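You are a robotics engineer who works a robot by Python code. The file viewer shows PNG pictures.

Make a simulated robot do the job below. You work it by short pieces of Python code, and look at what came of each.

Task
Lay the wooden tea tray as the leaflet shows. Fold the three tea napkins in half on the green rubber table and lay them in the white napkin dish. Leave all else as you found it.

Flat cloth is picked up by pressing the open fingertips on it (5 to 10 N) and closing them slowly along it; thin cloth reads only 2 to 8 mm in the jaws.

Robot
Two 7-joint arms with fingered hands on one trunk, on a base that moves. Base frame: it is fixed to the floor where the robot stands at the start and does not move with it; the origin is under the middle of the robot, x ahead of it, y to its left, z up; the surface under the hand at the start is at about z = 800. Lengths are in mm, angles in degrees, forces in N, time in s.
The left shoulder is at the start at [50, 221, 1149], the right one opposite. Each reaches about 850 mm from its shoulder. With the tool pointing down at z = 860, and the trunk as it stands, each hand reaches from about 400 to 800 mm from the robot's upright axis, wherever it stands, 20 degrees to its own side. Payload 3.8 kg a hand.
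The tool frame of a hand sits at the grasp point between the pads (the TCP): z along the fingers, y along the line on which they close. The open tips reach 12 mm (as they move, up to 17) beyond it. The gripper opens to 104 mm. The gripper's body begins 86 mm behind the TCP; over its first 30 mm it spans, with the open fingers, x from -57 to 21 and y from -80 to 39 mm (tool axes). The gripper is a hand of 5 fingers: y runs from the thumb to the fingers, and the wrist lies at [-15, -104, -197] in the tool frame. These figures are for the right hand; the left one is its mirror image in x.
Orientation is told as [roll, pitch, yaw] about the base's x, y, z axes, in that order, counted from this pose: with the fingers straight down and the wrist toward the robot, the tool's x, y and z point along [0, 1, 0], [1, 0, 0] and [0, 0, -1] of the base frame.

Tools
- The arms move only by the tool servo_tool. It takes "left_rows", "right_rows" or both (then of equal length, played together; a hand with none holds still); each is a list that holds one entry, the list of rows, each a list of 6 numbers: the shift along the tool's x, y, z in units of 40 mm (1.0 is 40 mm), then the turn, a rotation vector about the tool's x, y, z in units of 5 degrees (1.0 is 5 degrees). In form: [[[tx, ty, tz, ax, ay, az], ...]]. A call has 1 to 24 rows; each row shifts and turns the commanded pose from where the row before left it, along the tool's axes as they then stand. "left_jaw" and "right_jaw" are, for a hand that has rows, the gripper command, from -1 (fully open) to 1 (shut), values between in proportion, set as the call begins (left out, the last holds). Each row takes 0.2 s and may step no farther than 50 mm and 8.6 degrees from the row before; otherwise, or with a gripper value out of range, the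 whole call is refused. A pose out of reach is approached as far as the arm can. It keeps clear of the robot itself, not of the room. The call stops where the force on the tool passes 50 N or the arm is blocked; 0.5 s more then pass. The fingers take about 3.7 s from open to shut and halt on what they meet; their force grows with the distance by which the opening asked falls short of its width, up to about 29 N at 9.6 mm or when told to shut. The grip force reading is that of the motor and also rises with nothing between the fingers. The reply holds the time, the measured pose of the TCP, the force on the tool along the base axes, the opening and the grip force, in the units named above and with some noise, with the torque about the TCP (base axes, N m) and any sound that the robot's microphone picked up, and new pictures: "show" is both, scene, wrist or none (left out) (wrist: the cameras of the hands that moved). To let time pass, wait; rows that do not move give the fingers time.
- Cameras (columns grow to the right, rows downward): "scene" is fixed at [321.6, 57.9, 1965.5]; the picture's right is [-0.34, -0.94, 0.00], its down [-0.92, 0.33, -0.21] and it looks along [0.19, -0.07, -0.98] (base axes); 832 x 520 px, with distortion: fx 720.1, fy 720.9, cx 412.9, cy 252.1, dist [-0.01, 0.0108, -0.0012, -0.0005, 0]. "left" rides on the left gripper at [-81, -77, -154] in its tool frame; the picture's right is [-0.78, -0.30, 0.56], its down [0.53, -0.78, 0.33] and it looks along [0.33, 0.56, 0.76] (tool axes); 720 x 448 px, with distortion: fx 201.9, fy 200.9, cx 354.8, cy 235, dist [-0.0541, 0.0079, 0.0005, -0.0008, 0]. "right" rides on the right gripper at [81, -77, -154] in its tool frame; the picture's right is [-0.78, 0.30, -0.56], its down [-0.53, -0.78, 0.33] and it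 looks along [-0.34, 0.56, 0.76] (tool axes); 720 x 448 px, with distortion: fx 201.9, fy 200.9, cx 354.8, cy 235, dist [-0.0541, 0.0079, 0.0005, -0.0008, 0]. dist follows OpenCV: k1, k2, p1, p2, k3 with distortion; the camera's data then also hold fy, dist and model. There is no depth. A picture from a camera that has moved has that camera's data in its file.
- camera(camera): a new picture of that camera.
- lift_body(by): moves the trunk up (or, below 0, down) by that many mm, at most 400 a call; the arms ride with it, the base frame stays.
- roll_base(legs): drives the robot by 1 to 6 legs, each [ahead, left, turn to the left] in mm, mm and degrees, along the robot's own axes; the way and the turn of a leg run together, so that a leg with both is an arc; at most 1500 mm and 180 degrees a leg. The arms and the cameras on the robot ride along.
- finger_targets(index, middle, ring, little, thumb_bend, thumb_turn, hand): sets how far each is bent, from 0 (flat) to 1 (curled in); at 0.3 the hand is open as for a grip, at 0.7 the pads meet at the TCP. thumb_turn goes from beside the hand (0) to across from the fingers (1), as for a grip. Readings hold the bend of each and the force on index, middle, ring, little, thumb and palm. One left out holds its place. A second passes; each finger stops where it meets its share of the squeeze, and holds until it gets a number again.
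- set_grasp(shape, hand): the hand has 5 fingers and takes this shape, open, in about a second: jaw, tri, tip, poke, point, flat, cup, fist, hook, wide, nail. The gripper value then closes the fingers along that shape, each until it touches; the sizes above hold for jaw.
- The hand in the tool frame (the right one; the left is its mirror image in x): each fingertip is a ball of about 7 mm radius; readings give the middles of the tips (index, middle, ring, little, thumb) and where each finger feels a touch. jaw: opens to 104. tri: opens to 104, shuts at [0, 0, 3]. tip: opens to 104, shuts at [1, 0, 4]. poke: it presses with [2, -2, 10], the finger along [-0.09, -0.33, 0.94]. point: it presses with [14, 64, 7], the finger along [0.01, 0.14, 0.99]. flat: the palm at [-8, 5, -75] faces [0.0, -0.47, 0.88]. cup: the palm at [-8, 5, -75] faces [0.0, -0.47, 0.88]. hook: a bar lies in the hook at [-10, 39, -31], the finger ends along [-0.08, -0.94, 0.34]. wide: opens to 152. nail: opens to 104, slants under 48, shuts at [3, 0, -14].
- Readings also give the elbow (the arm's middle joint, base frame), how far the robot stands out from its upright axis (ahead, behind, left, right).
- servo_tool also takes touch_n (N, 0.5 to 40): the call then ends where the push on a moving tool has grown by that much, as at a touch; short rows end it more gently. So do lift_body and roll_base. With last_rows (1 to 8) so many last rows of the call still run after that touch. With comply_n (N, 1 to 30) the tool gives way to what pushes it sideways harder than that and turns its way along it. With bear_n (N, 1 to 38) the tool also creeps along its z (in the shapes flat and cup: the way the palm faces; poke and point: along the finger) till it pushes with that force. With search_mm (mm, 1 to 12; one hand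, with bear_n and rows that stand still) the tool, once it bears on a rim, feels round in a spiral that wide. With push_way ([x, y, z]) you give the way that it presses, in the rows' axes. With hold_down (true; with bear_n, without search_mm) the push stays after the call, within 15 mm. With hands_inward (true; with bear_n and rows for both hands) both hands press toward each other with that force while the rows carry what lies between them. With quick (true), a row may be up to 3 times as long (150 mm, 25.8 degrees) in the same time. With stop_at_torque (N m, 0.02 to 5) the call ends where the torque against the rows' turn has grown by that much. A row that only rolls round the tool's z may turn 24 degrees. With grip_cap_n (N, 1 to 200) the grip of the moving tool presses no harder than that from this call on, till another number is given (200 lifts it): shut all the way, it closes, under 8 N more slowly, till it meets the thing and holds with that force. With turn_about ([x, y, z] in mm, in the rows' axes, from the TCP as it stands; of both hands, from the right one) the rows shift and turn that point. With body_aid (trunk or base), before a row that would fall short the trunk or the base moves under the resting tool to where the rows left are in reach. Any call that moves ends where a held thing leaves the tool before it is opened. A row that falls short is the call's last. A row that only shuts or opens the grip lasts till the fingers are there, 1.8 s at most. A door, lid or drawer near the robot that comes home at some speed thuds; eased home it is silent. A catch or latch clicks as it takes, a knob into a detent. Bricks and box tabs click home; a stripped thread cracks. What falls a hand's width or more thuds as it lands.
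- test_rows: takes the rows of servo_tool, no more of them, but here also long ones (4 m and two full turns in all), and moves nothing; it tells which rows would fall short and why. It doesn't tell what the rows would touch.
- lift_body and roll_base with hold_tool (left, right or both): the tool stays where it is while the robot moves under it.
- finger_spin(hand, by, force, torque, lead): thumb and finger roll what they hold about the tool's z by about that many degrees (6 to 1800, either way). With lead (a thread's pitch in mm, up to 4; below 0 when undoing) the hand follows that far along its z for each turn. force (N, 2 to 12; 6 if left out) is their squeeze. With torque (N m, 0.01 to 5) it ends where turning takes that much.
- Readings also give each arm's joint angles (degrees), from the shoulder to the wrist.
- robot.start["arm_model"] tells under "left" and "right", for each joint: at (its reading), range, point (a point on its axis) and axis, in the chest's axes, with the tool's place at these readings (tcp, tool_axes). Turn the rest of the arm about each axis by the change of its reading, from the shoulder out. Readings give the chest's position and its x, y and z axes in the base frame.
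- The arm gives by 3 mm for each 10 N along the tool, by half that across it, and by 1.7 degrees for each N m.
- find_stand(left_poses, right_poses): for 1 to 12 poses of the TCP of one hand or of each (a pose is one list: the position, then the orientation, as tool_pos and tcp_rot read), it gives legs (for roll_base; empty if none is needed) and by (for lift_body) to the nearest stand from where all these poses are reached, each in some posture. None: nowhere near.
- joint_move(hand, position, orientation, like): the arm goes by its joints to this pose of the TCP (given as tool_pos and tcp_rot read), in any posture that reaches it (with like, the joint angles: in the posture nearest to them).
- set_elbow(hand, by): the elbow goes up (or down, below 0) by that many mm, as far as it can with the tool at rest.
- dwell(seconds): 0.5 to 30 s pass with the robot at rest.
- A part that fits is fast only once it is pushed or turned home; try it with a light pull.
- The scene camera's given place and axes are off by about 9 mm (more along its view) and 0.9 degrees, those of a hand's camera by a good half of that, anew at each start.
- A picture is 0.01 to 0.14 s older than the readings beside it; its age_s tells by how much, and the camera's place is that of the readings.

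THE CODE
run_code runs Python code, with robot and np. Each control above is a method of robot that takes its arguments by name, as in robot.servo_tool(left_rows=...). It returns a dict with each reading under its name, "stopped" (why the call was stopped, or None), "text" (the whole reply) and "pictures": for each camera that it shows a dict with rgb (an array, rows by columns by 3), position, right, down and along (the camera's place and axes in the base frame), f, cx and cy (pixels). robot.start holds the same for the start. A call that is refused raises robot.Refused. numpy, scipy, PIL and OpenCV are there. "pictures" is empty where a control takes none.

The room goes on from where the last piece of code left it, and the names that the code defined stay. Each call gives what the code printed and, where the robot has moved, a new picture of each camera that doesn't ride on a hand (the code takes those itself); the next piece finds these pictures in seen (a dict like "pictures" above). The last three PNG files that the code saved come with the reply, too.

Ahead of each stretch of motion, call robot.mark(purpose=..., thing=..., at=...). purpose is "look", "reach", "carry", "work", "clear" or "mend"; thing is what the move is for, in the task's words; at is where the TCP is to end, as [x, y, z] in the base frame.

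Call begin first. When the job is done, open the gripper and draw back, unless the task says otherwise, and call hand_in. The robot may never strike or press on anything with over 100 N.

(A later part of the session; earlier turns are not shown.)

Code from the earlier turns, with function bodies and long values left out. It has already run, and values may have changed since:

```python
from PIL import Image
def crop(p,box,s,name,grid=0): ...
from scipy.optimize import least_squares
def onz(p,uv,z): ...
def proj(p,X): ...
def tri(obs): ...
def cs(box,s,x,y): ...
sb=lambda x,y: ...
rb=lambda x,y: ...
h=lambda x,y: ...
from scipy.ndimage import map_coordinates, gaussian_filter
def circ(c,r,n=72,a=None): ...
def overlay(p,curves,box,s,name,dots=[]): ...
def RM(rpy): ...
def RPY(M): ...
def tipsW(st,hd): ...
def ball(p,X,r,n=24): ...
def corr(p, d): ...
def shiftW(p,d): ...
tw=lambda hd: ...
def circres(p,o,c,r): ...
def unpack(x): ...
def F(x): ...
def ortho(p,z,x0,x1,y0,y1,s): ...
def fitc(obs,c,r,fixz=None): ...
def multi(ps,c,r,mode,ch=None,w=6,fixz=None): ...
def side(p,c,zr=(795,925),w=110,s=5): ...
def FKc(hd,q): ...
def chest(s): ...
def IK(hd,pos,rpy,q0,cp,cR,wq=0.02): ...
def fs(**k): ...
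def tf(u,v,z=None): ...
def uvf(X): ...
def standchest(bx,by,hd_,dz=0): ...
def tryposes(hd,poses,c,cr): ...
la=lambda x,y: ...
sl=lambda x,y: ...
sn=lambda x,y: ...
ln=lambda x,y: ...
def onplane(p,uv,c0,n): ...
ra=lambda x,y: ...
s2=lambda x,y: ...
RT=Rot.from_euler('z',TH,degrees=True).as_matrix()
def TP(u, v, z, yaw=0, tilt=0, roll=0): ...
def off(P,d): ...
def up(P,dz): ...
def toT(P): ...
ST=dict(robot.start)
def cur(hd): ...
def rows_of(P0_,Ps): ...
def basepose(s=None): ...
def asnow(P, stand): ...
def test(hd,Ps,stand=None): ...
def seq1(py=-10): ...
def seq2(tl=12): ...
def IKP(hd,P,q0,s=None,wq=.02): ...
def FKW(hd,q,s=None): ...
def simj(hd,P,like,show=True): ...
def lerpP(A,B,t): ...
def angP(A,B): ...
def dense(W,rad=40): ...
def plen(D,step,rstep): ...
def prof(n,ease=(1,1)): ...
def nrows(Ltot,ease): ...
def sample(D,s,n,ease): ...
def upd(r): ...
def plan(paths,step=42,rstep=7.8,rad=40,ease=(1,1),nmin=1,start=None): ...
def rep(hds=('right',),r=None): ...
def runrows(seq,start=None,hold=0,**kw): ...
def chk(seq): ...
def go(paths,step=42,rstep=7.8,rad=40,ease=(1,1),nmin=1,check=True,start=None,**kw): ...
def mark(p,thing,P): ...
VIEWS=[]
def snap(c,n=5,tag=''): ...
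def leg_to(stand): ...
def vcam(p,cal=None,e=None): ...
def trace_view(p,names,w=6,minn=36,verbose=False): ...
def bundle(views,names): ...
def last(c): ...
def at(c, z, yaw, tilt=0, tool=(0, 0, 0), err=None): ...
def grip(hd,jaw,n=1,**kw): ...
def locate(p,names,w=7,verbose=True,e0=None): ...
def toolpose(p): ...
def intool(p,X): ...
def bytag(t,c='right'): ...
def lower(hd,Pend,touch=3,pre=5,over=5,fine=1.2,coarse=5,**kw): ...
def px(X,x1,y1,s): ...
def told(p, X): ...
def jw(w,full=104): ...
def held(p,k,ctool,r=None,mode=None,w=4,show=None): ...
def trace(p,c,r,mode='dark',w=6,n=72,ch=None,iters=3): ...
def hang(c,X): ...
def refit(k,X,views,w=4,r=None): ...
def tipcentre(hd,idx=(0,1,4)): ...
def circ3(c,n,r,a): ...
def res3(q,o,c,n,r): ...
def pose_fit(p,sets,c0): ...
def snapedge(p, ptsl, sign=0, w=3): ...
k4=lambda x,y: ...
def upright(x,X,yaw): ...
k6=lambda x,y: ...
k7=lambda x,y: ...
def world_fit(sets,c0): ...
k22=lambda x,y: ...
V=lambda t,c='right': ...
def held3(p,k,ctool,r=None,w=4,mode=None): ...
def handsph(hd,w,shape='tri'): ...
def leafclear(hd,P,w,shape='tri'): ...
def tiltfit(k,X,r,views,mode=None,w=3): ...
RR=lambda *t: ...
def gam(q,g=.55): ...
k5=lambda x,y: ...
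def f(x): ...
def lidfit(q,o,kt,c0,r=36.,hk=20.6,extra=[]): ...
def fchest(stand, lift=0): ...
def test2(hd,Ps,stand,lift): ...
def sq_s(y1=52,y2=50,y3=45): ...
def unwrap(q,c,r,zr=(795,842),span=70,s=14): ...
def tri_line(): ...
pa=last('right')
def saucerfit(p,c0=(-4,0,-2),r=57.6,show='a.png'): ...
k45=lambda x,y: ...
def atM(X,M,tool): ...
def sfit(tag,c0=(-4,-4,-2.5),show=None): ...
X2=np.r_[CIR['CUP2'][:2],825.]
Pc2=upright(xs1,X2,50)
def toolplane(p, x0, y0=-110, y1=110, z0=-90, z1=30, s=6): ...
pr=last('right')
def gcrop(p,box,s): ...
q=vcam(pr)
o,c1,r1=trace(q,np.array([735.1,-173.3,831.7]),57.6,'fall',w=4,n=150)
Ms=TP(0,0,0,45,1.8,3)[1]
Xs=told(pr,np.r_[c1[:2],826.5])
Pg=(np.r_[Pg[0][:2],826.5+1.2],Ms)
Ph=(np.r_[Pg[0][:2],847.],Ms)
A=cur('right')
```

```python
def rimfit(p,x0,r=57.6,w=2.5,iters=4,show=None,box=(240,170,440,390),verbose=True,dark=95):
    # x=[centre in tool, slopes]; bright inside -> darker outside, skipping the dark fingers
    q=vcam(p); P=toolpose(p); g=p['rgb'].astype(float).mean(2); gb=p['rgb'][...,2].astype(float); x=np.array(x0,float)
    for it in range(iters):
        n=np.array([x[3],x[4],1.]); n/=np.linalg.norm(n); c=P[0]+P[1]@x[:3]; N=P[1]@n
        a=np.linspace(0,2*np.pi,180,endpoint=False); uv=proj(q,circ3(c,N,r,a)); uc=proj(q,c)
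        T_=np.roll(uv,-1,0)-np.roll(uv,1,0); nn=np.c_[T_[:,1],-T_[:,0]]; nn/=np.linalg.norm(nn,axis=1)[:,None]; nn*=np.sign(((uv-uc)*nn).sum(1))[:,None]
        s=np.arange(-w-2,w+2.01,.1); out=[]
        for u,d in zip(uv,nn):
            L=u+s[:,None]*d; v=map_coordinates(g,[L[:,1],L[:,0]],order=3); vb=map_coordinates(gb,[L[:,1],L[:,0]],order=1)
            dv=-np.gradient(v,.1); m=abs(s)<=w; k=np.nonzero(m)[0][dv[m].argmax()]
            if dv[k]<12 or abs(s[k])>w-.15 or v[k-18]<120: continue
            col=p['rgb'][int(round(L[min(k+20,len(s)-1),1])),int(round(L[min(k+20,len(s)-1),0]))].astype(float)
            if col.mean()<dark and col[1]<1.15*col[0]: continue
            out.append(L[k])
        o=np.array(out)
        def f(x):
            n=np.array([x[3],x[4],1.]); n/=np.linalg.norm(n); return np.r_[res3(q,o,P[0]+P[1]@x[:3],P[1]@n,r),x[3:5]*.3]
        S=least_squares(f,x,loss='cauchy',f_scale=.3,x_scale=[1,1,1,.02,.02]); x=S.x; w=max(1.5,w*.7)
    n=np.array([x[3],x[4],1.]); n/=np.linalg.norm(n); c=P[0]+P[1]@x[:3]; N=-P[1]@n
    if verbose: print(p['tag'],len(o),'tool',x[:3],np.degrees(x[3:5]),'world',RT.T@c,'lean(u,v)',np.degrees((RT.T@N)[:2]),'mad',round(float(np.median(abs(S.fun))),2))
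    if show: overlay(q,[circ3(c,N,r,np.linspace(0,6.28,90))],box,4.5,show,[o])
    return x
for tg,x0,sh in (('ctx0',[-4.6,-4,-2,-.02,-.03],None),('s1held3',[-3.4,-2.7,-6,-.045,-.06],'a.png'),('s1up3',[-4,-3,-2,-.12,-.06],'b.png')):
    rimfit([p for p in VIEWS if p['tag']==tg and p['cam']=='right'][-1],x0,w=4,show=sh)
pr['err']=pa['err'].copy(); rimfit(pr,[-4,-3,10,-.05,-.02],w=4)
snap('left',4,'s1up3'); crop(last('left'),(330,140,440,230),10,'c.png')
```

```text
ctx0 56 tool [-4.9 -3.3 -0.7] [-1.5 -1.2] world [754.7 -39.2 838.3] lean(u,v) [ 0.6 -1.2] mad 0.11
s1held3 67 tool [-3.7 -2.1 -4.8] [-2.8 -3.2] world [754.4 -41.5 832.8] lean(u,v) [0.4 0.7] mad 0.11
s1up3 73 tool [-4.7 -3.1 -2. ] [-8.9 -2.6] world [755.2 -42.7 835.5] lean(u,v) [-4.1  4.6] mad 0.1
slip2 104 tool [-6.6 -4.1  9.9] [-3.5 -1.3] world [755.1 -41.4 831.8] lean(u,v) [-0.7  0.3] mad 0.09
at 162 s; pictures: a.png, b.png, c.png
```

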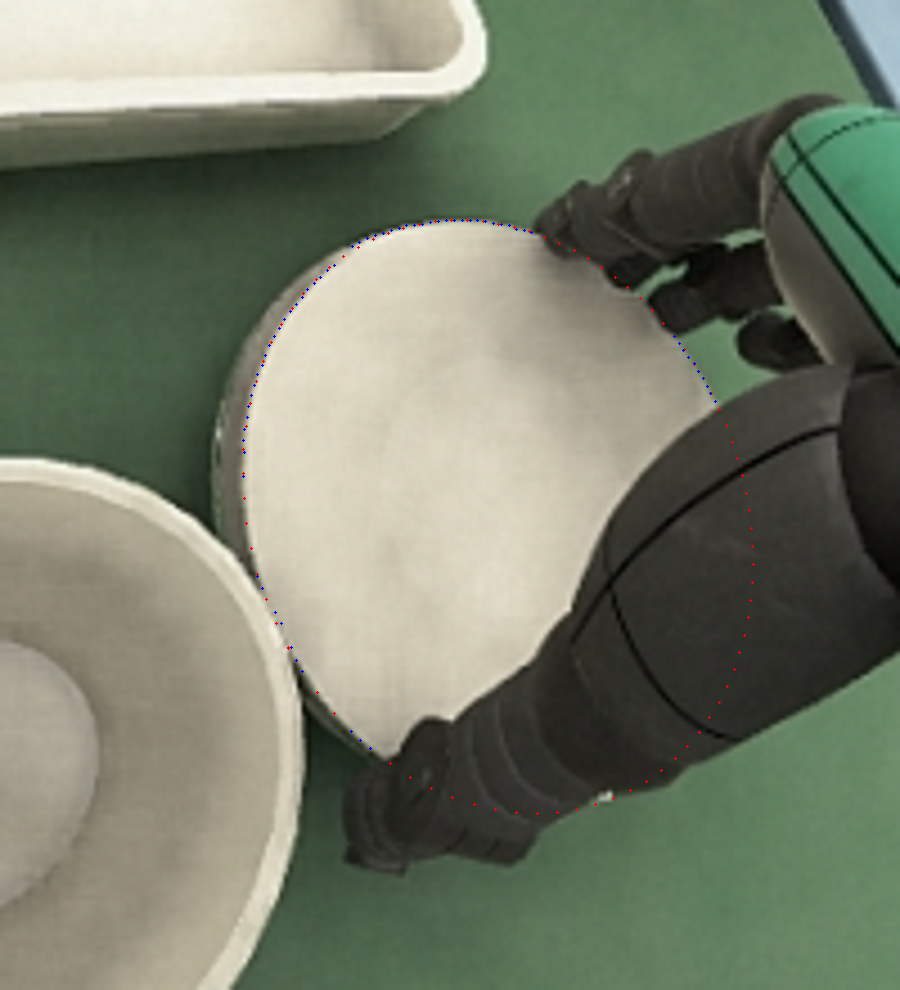

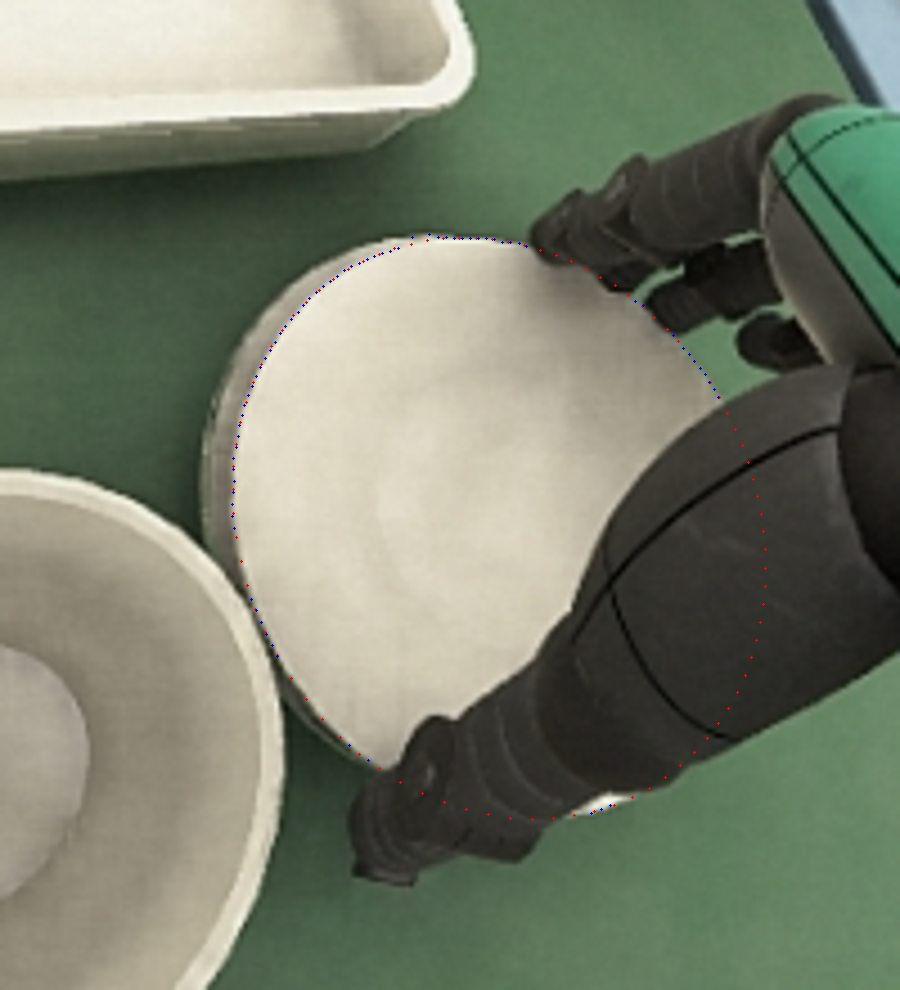

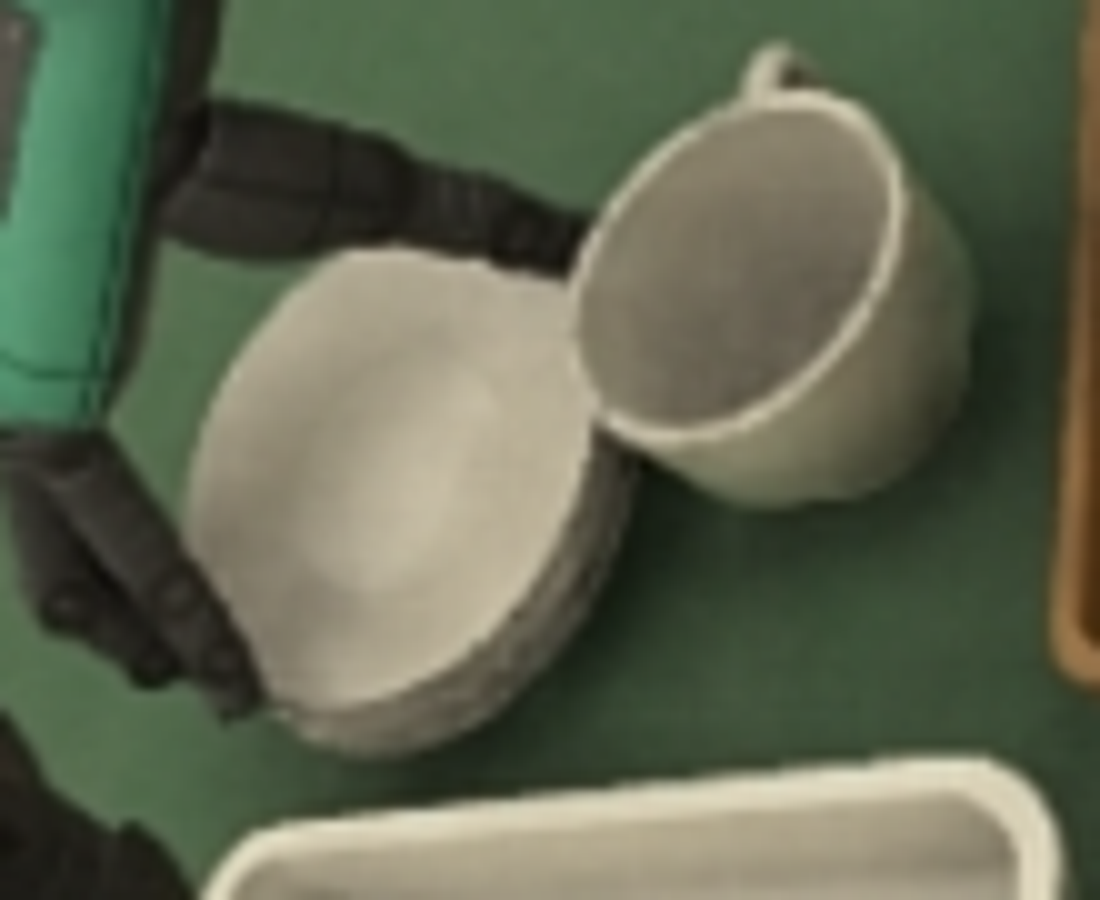

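```python
Ms=TP(0,0,0,45,0.8,3.2)[1]
Pg=(np.r_[Pg[0][:2],826.2],Ms); mark('mend','saucer',Pg)
A=cur('right')
r=runrows({'right':[up(A,-2.5),up(A,-4.5)]})
r=grip('right',-0.72)
A=cur('right'); r=runrows({'right':[lerpP(A,Pg,.6),Pg]})
snap('right',4,'at4'); pb=last('right'); pb['err']=pa['err'].copy(); x=rimfit(pb,[-4,-3,-6,-.05,-.02],w=4,show='a.png'); print(ST['right_fingertips'])
```

```text
right T [754.8 -42.3 831.5  44.7   1.9   3. ] F [ 0.6 -0.3  0.3] w 107.8 gf 5.6 ff [3.6, 3.0, 2.6, 0.0, 9.2, 0.1] q [74, 10, -51, 36, 72, -56, -33]
t 163.2 stopped: None {'left_touch': [[-8.0, 34.7, 4.2], [7.1, 37.4, 3.6], None, None, [-0.9, -33.0, 2.4]], 'right_touch': [[4.7, 54.8, 3.0], [-9.3, 56.3, 3.7], [-26.7, 52.8, 1.2], None, [-0.3, -56.5, -1.6]], "right joints allow a turn about the tool's z of": [90.0, 0.0]}
right T [755.1 -41.9 831.4  44.7   1.8   2.9] F [0.5 0.2 0. ] w 131.6 gf 0.1 ff [0.0, 0.0, 0.0, 0.1, 0.1, 0.0] q [74, 10, -51, 36, 72, -56, -32]
t 164.7 stopped: None {'left_mean force': [-0.02, 0.13, -1.33], 'left_touch': [[-7.9, 34.9, 4.1], [7.6, 36.8, 4.0], None, None, [-1.0, -32.7, 1.8]], 'right_mean force': [0.48, 0.19, 0.09], "right joints allow a turn about the tool's z of": [90.0, 0.0]}
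 tips [[6.6, 72.5, -6.2], [-11.0, 72.5, -5.5], [-27.8, 72.9, -8.3], [-42.7, 67.8, -26.4], [-0.1, -72.2, -6.4]]
right T [754.9 -40.2 826.5  44.9   0.7   3.4] F [0.4 0.4 0. ] w 131.7 gf 0.2 ff [0.0, 0.0, 0.0, 0.0, 0.0, 0.0] q [75, 8, -51, 32, 72, -57, -34]
t 165.4 stopped: None {'left_touch': [[-8.2, 35.6, 4.1], [7.3, 37.6, 4.2], None, None, [-1.2, -33.2, 2.1]], "right joints allow a turn about the tool's z of": [90.0, 0.0]}
at4 95 tool [-5.4 -2.6 -6.6] [-3.7 -1.2] world [755.5 -42.  831.5] lean(u,v) [-0.3  0.5] mad 0.1
[[6.6, 72.5, -6.2], [-11.0, 72.5, -5.5], [-27.8, 72.9, -8.3], [-42.9, 68.3, -28.5], [-0.1, -72.2, -6.4]]
at 165 s; pictures: scene, a.png
```

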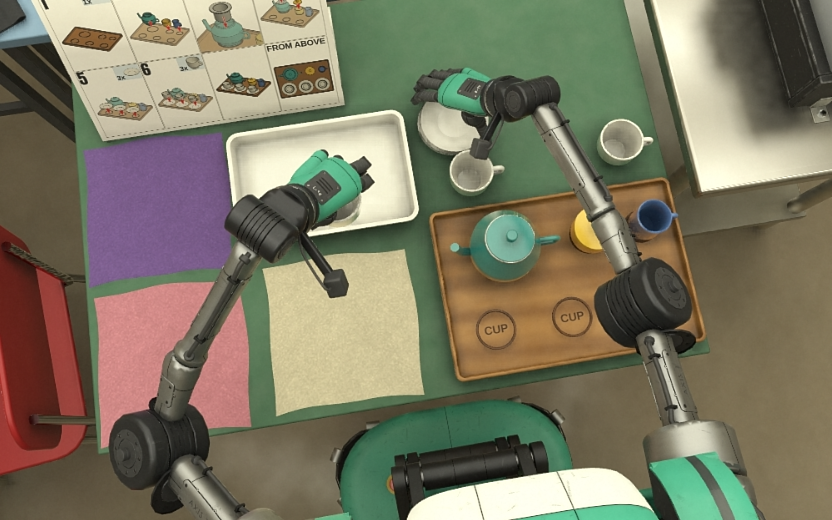

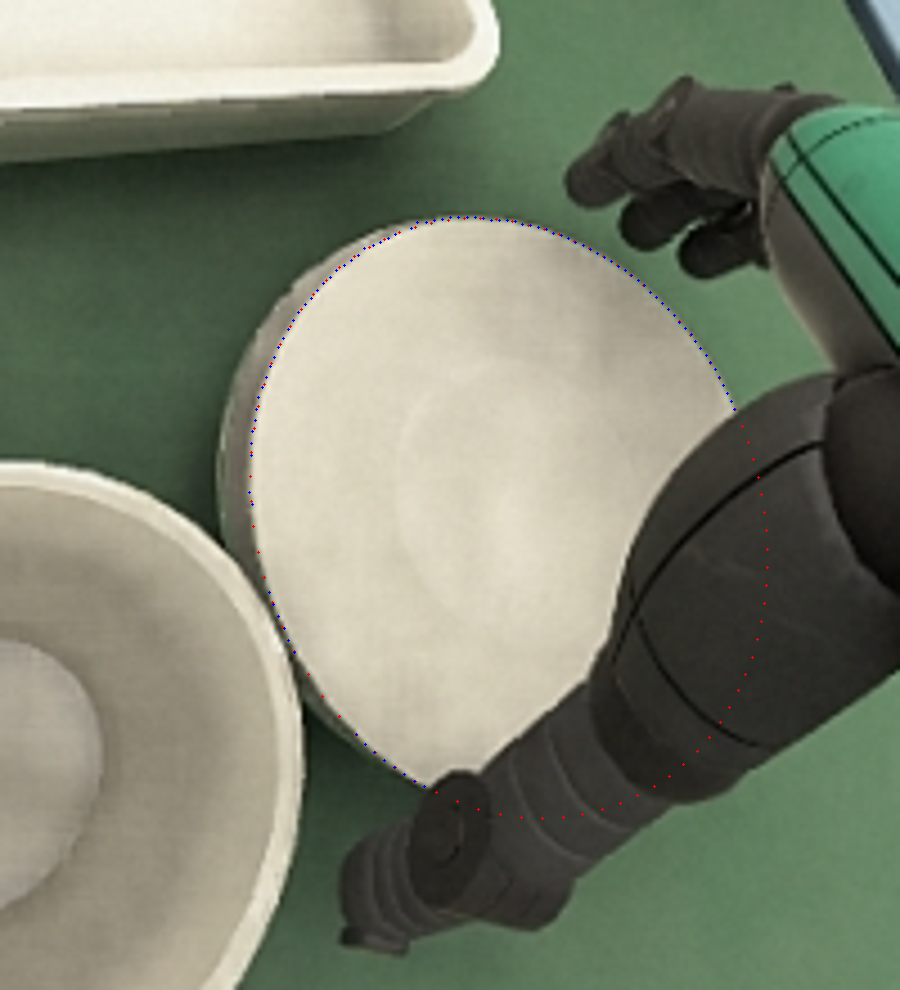

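```python
def schk(tag,x0,show=None):
    snap('right',4,tag); pb=last('right'); pb['err']=pa['err'].copy(); x=rimfit(pb,x0,w=3.5,show=show)
    T_=np.array(ST['right_fingertips'])[[0,1,2,4]]
    zb=x[2]+3-x[3]*(T_[:,0]-x[0])-x[4]*(np.sign(T_[:,1])*55)
    print(' edge above equator (i,m,r,t)',T_[:,2]-zb,'touch',ST.get('right_touch')); return x
r=grip('right',1,n=1,grip_cap_n=6)
if ST['right_grasp_force']<4: r=grip('right',1,n=2)
x=schk('held4',[-4,-3,-6,-.05,-.02],'a.png')
mark('carry','saucer',Pc2)
A=cur('right')
r=runrows({'right':[up(A,d) for d in (1,2.2,3.6,5.2,7,9)]},hold=2)
print(ST['right_mean force'])
x=schk('up4',x,'b.png')
```

```text
right T [754.9 -40.7 827.4  44.9   0.6   3.3] F [1.1 0.7 2.5] w 99.1 gf 6.0 ff [5.9, 2.6, 2.8, 0.0, 10.6, 0.1] q [75, 8, -51, 32, 72, -57, -34]
t 167.2 stopped: None {'left_mean force': [-0.01, 0.1, -1.31], 'left_touch': [[-8.8, 34.8, 3.3], [7.0, 37.6, 4.2], None, None, [-1.3, -32.7, 1.5]], 'right_mean force': [0.67, 0.49, 0.99], 'right_touch': [[5.9, 54.7, -3.0], [-10.9, 55.9, 3.0], [-27.1, 53.3, -2.7], None, [-0.4, -55.7, -3.0]], "right joints allow a turn about the tool's z of": [90.0, 0.0]}
 tips [[6.3, 62.8, 1.7], [-11.9, 61.1, 3.3], [-27.6, 57.6, -1.0], [-42.2, 52.5, -15.8], [0.0, -62.2, -0.2]]
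held4 60 tool [-4.8 -1.4 -5.7] [-3.1  0.2] world [756.  -41.2 831.6] lean(u,v) [-0.8 -0.8] mad 0.11
 edge above equator (i,m,r,t) [3.9 6.5 3.  2.1] touch [[5.9, 54.7, -3.0], [-10.9, 55.9, 3.0], [-27.1, 53.3, -2.7], None, [-0.4, -55.7, -3.0]]
right T [754.3 -41.6 835.1  44.8   0.6   3.3] F [ 0.5  0.2 -1.1] w 108.1 gf 5.7 ff [5.5, 3.0, 2.2, 0.0, 10.3, 0.0] q [75, 9, -51, 34, 72, -58, -33]
t 169.0 stopped: None {'left_mean force': [0.01, 0.14, -1.28], 'left_touch': [[-8.4, 35.3, 4.2], [6.6, 36.5, 4.1], None, None, [-1.1, -32.8, 1.8]], 'right_mean force': [0.5, 0.17, -1.02], 'right_touch': [[5.6, 54.3, -2.3], [-10.0, 56.1, -1.1], [-26.2, 54.0, -1.1], None, [-0.5, -57.2, -4.2]], "right joints allow a turn about the tool's z of": [90.0, 0.0]}
[0.5, 0.17, -1.02]
up4 48 tool [ -3.7  -8.4 -13.8] [-1.  -1.8] world [749.8 -46.6 847.4] lean(u,v) [ 2.  -0.8] mad 0.11
 edge above equator (i,m,r,t) [11.1 12.5 10.2 13.5] touch [[5.6, 54.3, -2.3], [-10.0, 56.1, -1.1], [-26.2, 54.0, -1.1], None, [-0.5, -57.2, -4.2]]
at 169 s; pictures: scene, a.png, b.png
```

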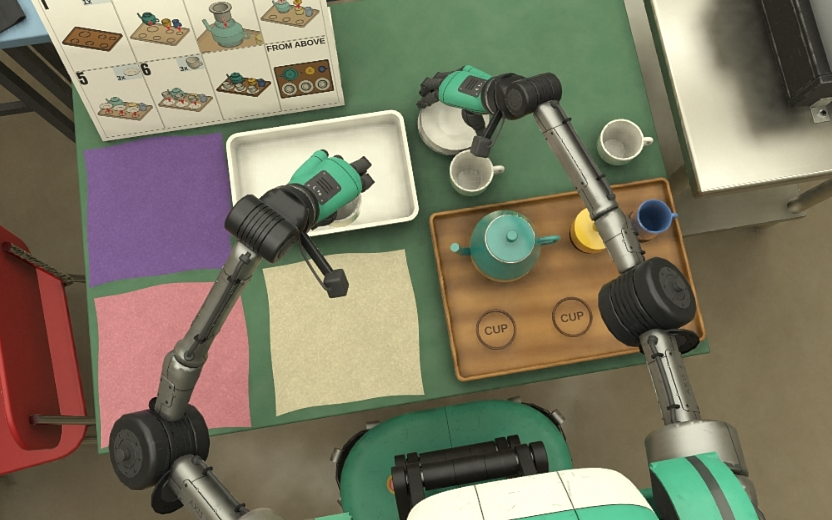

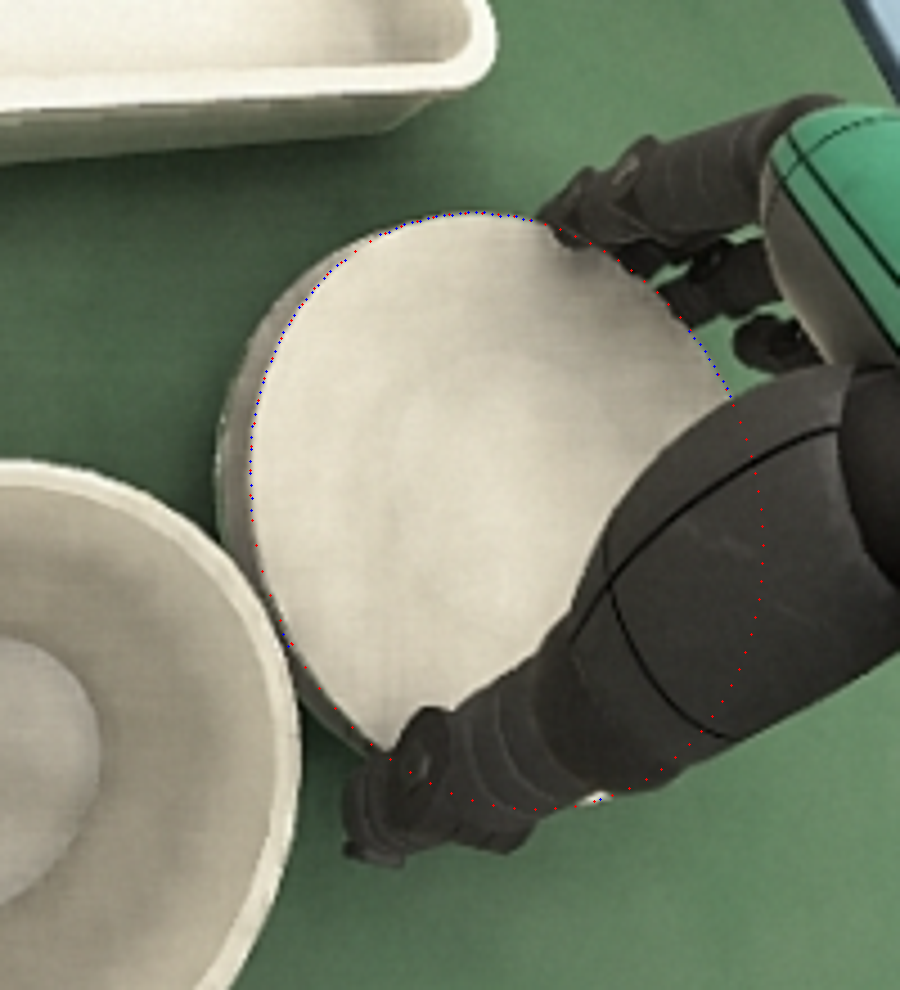

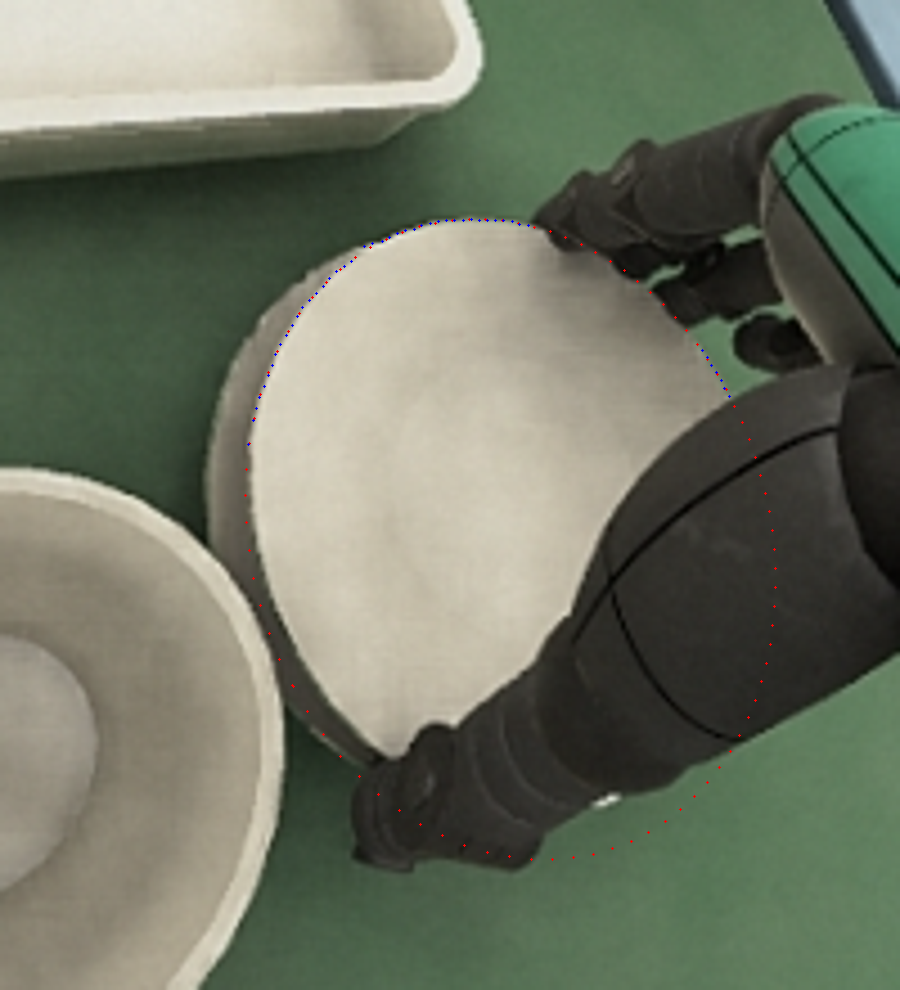

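```python
def rimfit(p,x0,r=57.6,w=2.5,iters=4,show=None,box=(240,170,440,390),verbose=True,mask=True):
    q=vcam(p); P=toolpose(p); g=p['rgb'].astype(float).mean(2); x=np.array(x0,float)
    for it in range(iters):
        n=np.array([x[3],x[4],1.]); n/=np.linalg.norm(n); c=P[0]+P[1]@x[:3]; N=P[1]@n
        a=np.linspace(0,2*np.pi,180,endpoint=False); uv=proj(q,circ3(c,N,r,a)); uc=proj(q,c)
        T_=np.roll(uv,-1,0)-np.roll(uv,1,0); nn=np.c_[T_[:,1],-T_[:,0]]; nn/=np.linalg.norm(nn,axis=1)[:,None]; nn*=np.sign(((uv-uc)*nn).sum(1))[:,None]
        s=np.arange(-w-2,w+2.01,.1); out=[]
        for u,d in zip(uv,nn):
            if mask and ((356<u[0]<395 and u[1]<246) or (u[0]>323 and u[1]>259)): continue
            L=u+s[:,None]*d; v=map_coordinates(g,[L[:,1],L[:,0]],order=3)
            dv=-np.gradient(v,.1); m=abs(s)<=w; k=np.nonzero(m)[0][dv[m].argmax()]
            if dv[k]<10 or abs(s[k])>w-.15 or v[k-18]<110: continue
            out.append(L[k])
        o=np.array(out)
        def f(x):
            n=np.array([x[3],x[4],1.]); n/=np.linalg.norm(n); return np.r_[res3(q,o,P[0]+P[1]@x[:3],P[1]@n,r),x[3:5]*.3]
        S=least_squares(f,x,loss='cauchy',f_scale=.3,x_scale=[1,1,1,.02,.02]); x=S.x; w=max(1.5,w*.7)
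    n=np.array([x[3],x[4],1.]); n/=np.linalg.norm(n); c=P[0]+P[1]@x[:3]; N=-P[1]@n
    if verbose: print(p['tag'],len(o),'tool',x[:3],np.degrees(x[3:5]),'world',RT.T@c,'lean(u,v)',np.degrees((RT.T@N)[:2]),'mad',round(float(np.median(abs(S.fun))),2))
    if show: overlay(q,[circ3(c,N,r,np.linspace(0,6.28,90))],box,4.5,show,[o])
    return x
rimfit(bytag('held4','right'),[-4.8,-1.4,-5.7,-.05,0])
xs1=rimfit(bytag('up4','right'),[-4.8,-2,-6,-.05,-.02],show='a.png')
Pc2=upright(xs1,X2,50); print(toT(Pc2))
Ph=up(Pc2,32); Ph=(Ph[0]+np.array([2,-1.5,.7]),Ph[1])
A=cur('right'); Mm=lerpP(A,Ph,.5)[1]
W=[up(A,55),(TP(715,-75,925)[0],A[1]),(TP(530,-185,950)[0],Mm),(TP(410,-172,935)[0],Ph[1]),up(Ph,30),Ph]
seq=plan({'right':W},step=30,rad=50); print(len(seq['right']),chk(seq))
for P in seq['right']: print(toT(P))
```

```text
held4 74 tool [-5.  -0.6 -4.7] [-3.6  0.3] world [756.7 -40.7 830.6] lean(u,v) [-1.3 -0.6] mad 0.1
up4 77 tool [-5.5 -1.5 -5.3] [-4.4 -0.9] world [755.7 -42.5 838.9] lean(u,v) [-0.9  0.9] mad 0.1
[ 390.5 -171.2  820.1   50.     0.9    4.3]
20 every row is in reach
[754.3 -41.6 845.2  44.8   0.6   3.3]
[754.2 -41.6 865.4  44.8   0.6   3.3]
[747.  -47.7 892.3  44.8   0.6   3.3]
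[730.4 -61.8 911.   44.8   0.6   3.3]
[708.9 -77.4 922.2  45.    0.6   3.3]
[685.2 -92.6 928.6  45.2   0.6   3.4]
[ 660.7 -107.3  932.3   45.6    0.6    3.5]
[ 636.  -122.   935.7   45.9    0.7    3.5]
[ 611.3 -136.6  939.    46.2    0.7    3.6]
[ 586.7 -151.3  942.3   46.6    0.7    3.7]
[ 561.8 -165.5  945.5   46.9    0.7    3.7]
[ 534.8 -175.7  947.    47.4    0.8    3.8]
[ 506.4 -180.3  946.3   47.9    0.8    3.9]
[ 477.7 -179.3  943.5   48.5    0.8    4.1]
[ 449.2 -176.3  939.6   49.1    0.9    4.2]
[ 421.9 -173.5  930.9   49.7    0.9    4.3]
[ 402.1 -172.2  910.8   50.     0.9    4.3]
[ 394.4 -172.3  883.    50.     0.9    4.3]
[ 392.7 -172.3  862.9   50.     0.9    4.3]
[ 392.7 -172.3  852.8   50.     0.9    4.3]
at 169 s; pictures: scene, a.png
```

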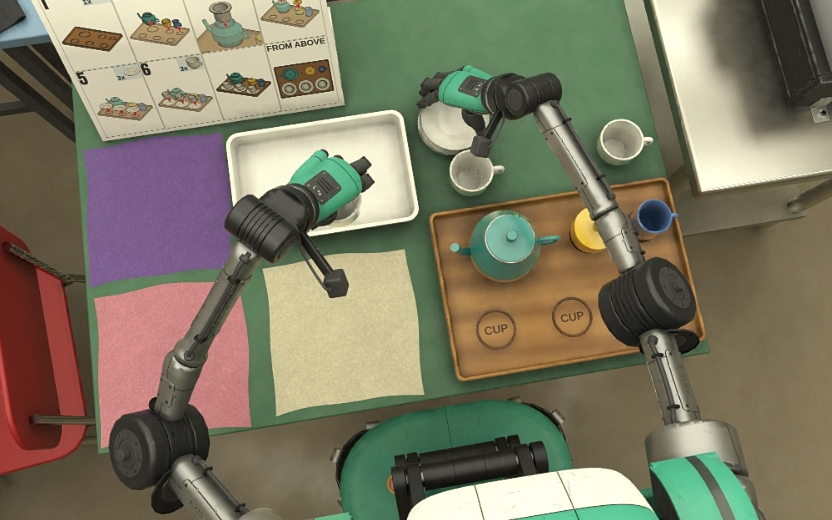

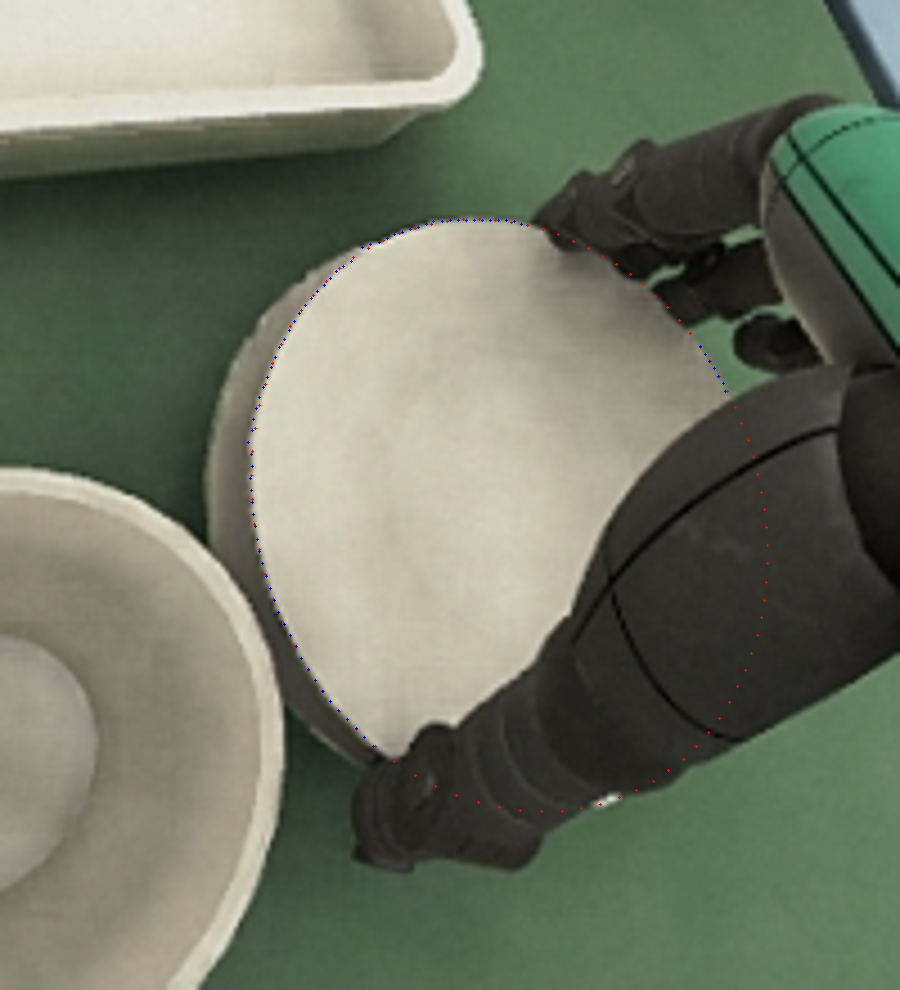

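```python
mark('carry','saucer',Pc2)
r=runrows(seq); print(ST.get('right_touch'))
snap('right',5,'s1over'); pb=last('right'); locate(pb,['CUP1','CUP3','milk','cupA'],e0=[-2,1.5,-.7,0,0,0])
xs=rimfit(pb,xs1,show='a.png')
Image.fromarray(pb['rgb']).resize((1440,896),Image.BICUBIC).save('b.png')
snap('left',4,'s1over'); snap('scene',4,'s1over')
```

```text
right T [ 653.9 -112.3  933.9   45.7    0.7    3.2] F [0.1 0.2 0.1] w 84.1 gf 0.2 ff [0.1, 0.0, 0.1, 0.0, 0.1, 0.0] q [66, 39, -47, 85, 74, -72, -12]
t 170.7 stopped: stopped in row 8 (right hand): the held thing left the tool; the commanded pose is now the measured one {'left_touch': [[-7.8, 34.6, 3.5], [7.2, 37.2, 3.9], None, None, [-0.9, -33.0, 2.0]], "right joints allow a turn about the tool's z of": [160.0, -70.0], 'stopped in row 8 (right hand)': 'the held thing left the tool; the commanded pose is now the measured one'}
[[5.6, 54.3, -2.3], [-10.0, 56.1, -1.1], [-26.2, 54.0, -1.1], None, [-0.5, -57.2, -4.2]]
err [-1.35, 2.32, -0.98, 0.02, 0.02, 0.01] {'cupA': (58, 0.23)}
s1over 47 tool [-18.2  90.2  51. ] [-14.8 -16.5] world [726.5 -55.9 882.1] lean(u,v) [ 2.6 18.1] mad 0.2
at 173 s; pictures: scene, a.png, b.png
```

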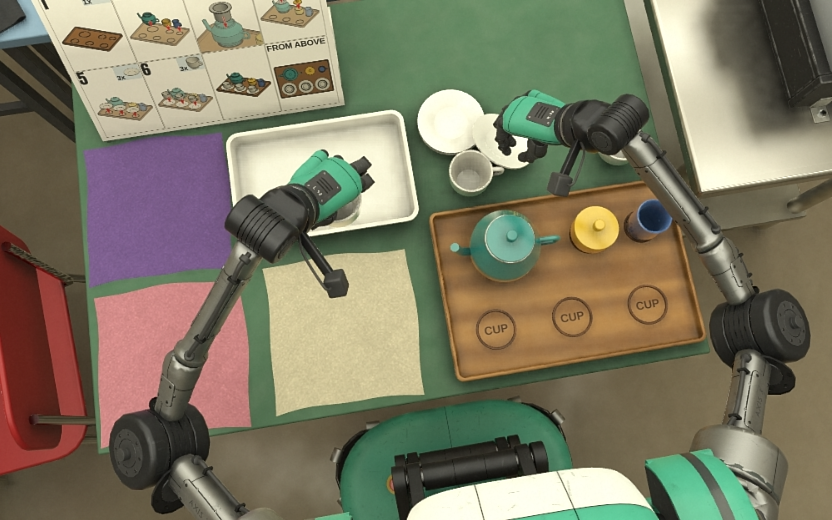

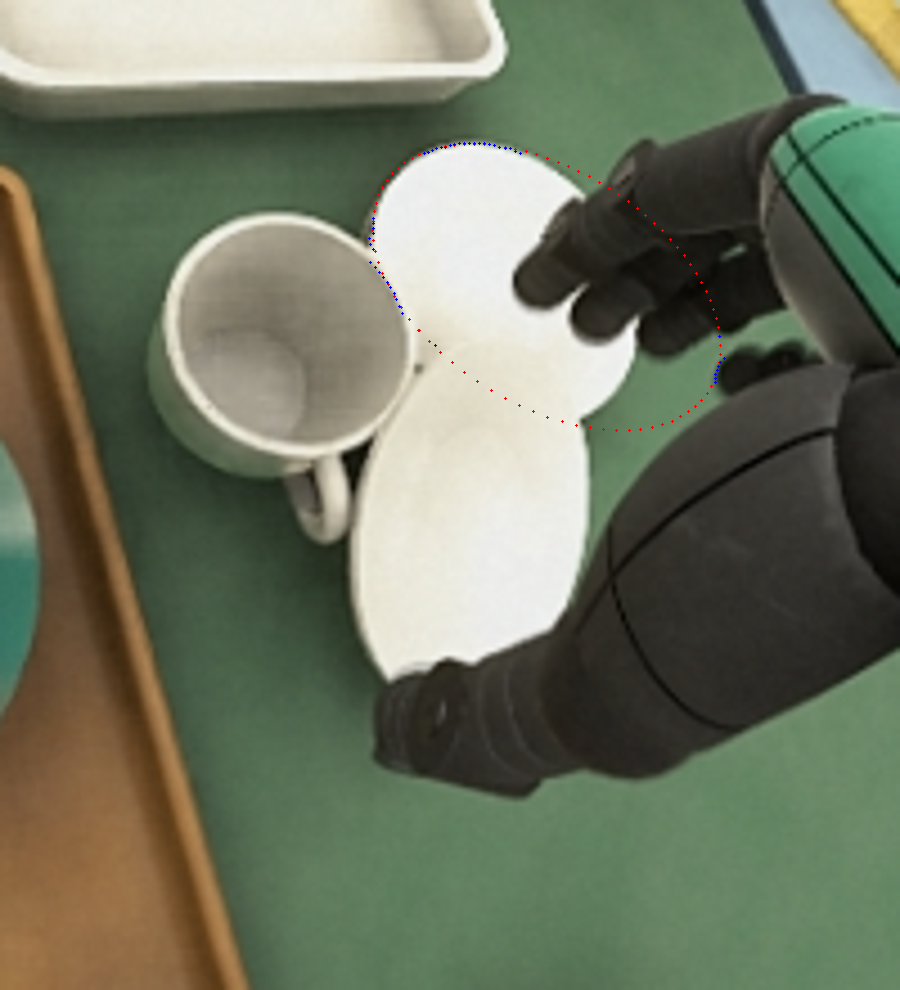

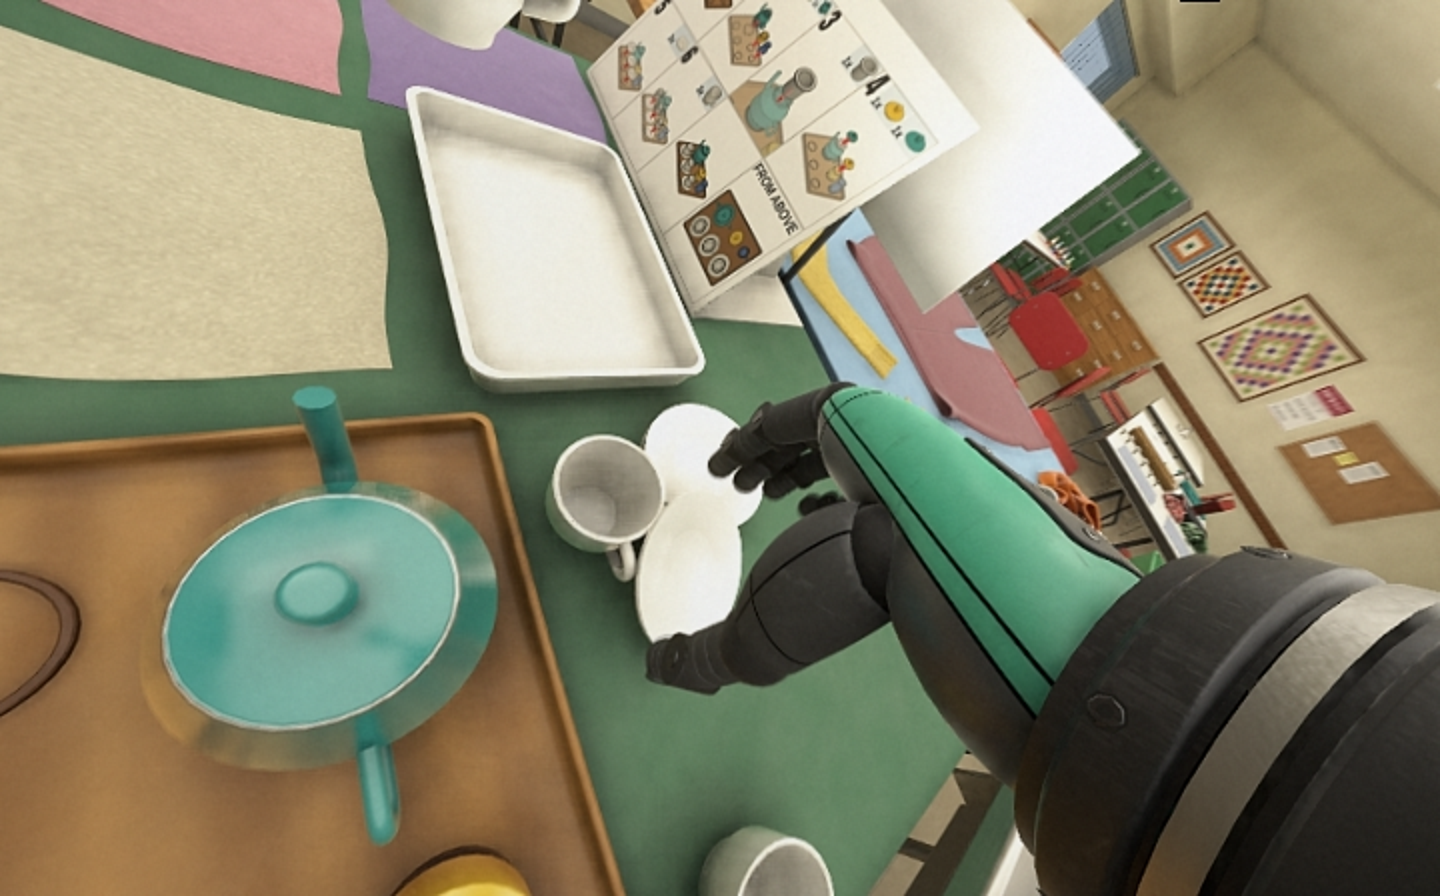

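```python
print('\n'.join(l for l in r['text'].split('\n') if l.startswith('right') or 'sound' in l.lower() or 'heard' in l.lower() or 'stop' in l))
snap('right',5,'fallen'); snap('left',5,'fallen'); snap('scene',6,'fallen')
def darkcrop(p,box,s,g=2.5):
    im=(255*(p['rgb']/255.)**g).astype(np.uint8); return np.array(Image.fromarray(im).crop(box).resize((int((box[2]-box[0])*s),int((box[3]-box[1])*s)),Image.BICUBIC))
Image.fromarray(np.hstack([darkcrop(last('right'),(265,190,405,340),6),darkcrop(last('scene'),(405,70,555,220),6)])).save('a.png')
Image.fromarray(darkcrop(last('left'),(330,110,470,240),8,1.3)).save('b.png')
Ls=[p for p in VIEWS if p['cam']=='left' and p['st']['left_shape']=='tri' and p['st']['left_grasp_force']>5]
print([(p['tag'],p['st']['t']) for p in Ls])
Image.fromarray(np.hstack([darkcrop(p,(290,210,420,350),6,.8) for p in (Ls[1],Ls[-1])])).save('c.png')
```

```text
right_tool_pos: [624.1, -225.2, 933.9]
right_tcp_rot: [3.2, -0.7, 35.6]
right_wrist_force: [0.1, 0.2, 0.1]
right_torque: [-0.05, 0.02, 0.0]
right_width: 84.1
right_grasp_force: 0.2
right_shape: wide
right_bend: [0.39, 0.37, 0.35, 0.42, 0.38, 0.98]
right_finger forces: [0.1, 0.0, 0.1, 0.0, 0.1, 0.0]
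right_fingertips: [[5.9, 47.1, 3.8], [-11.1, 50.4, 3.5], [-26.7, 53.1, 0.1], [-41.4, 45.9, -13.1], [0.2, -48.4, 2.6]]
right_joint angles: [66.5, 38.8, -47.2, 85.2, 73.7, -71.5, -11.7]
right_elbow: [250.9, -407.0, 1041.0]
right joints allow a turn about the tool's z of: [160.0, -70.0]
stopped in row 8 (right hand): the held thing left the tool; the commanded pose is now the measured one
[('cupCheld', 104.7), ('cupCwait', 107.6), ('oversaucer', 131.8), ('s1up', 136.9), ('s1slip', 136.9), ('s1up', 148.7), ('slip2', 152.7), ('s1up3', 162.3), ('s1over', 170.7), ('fallen', 170.7)]
at 174 s; pictures: a.png, b.png, c.png
```

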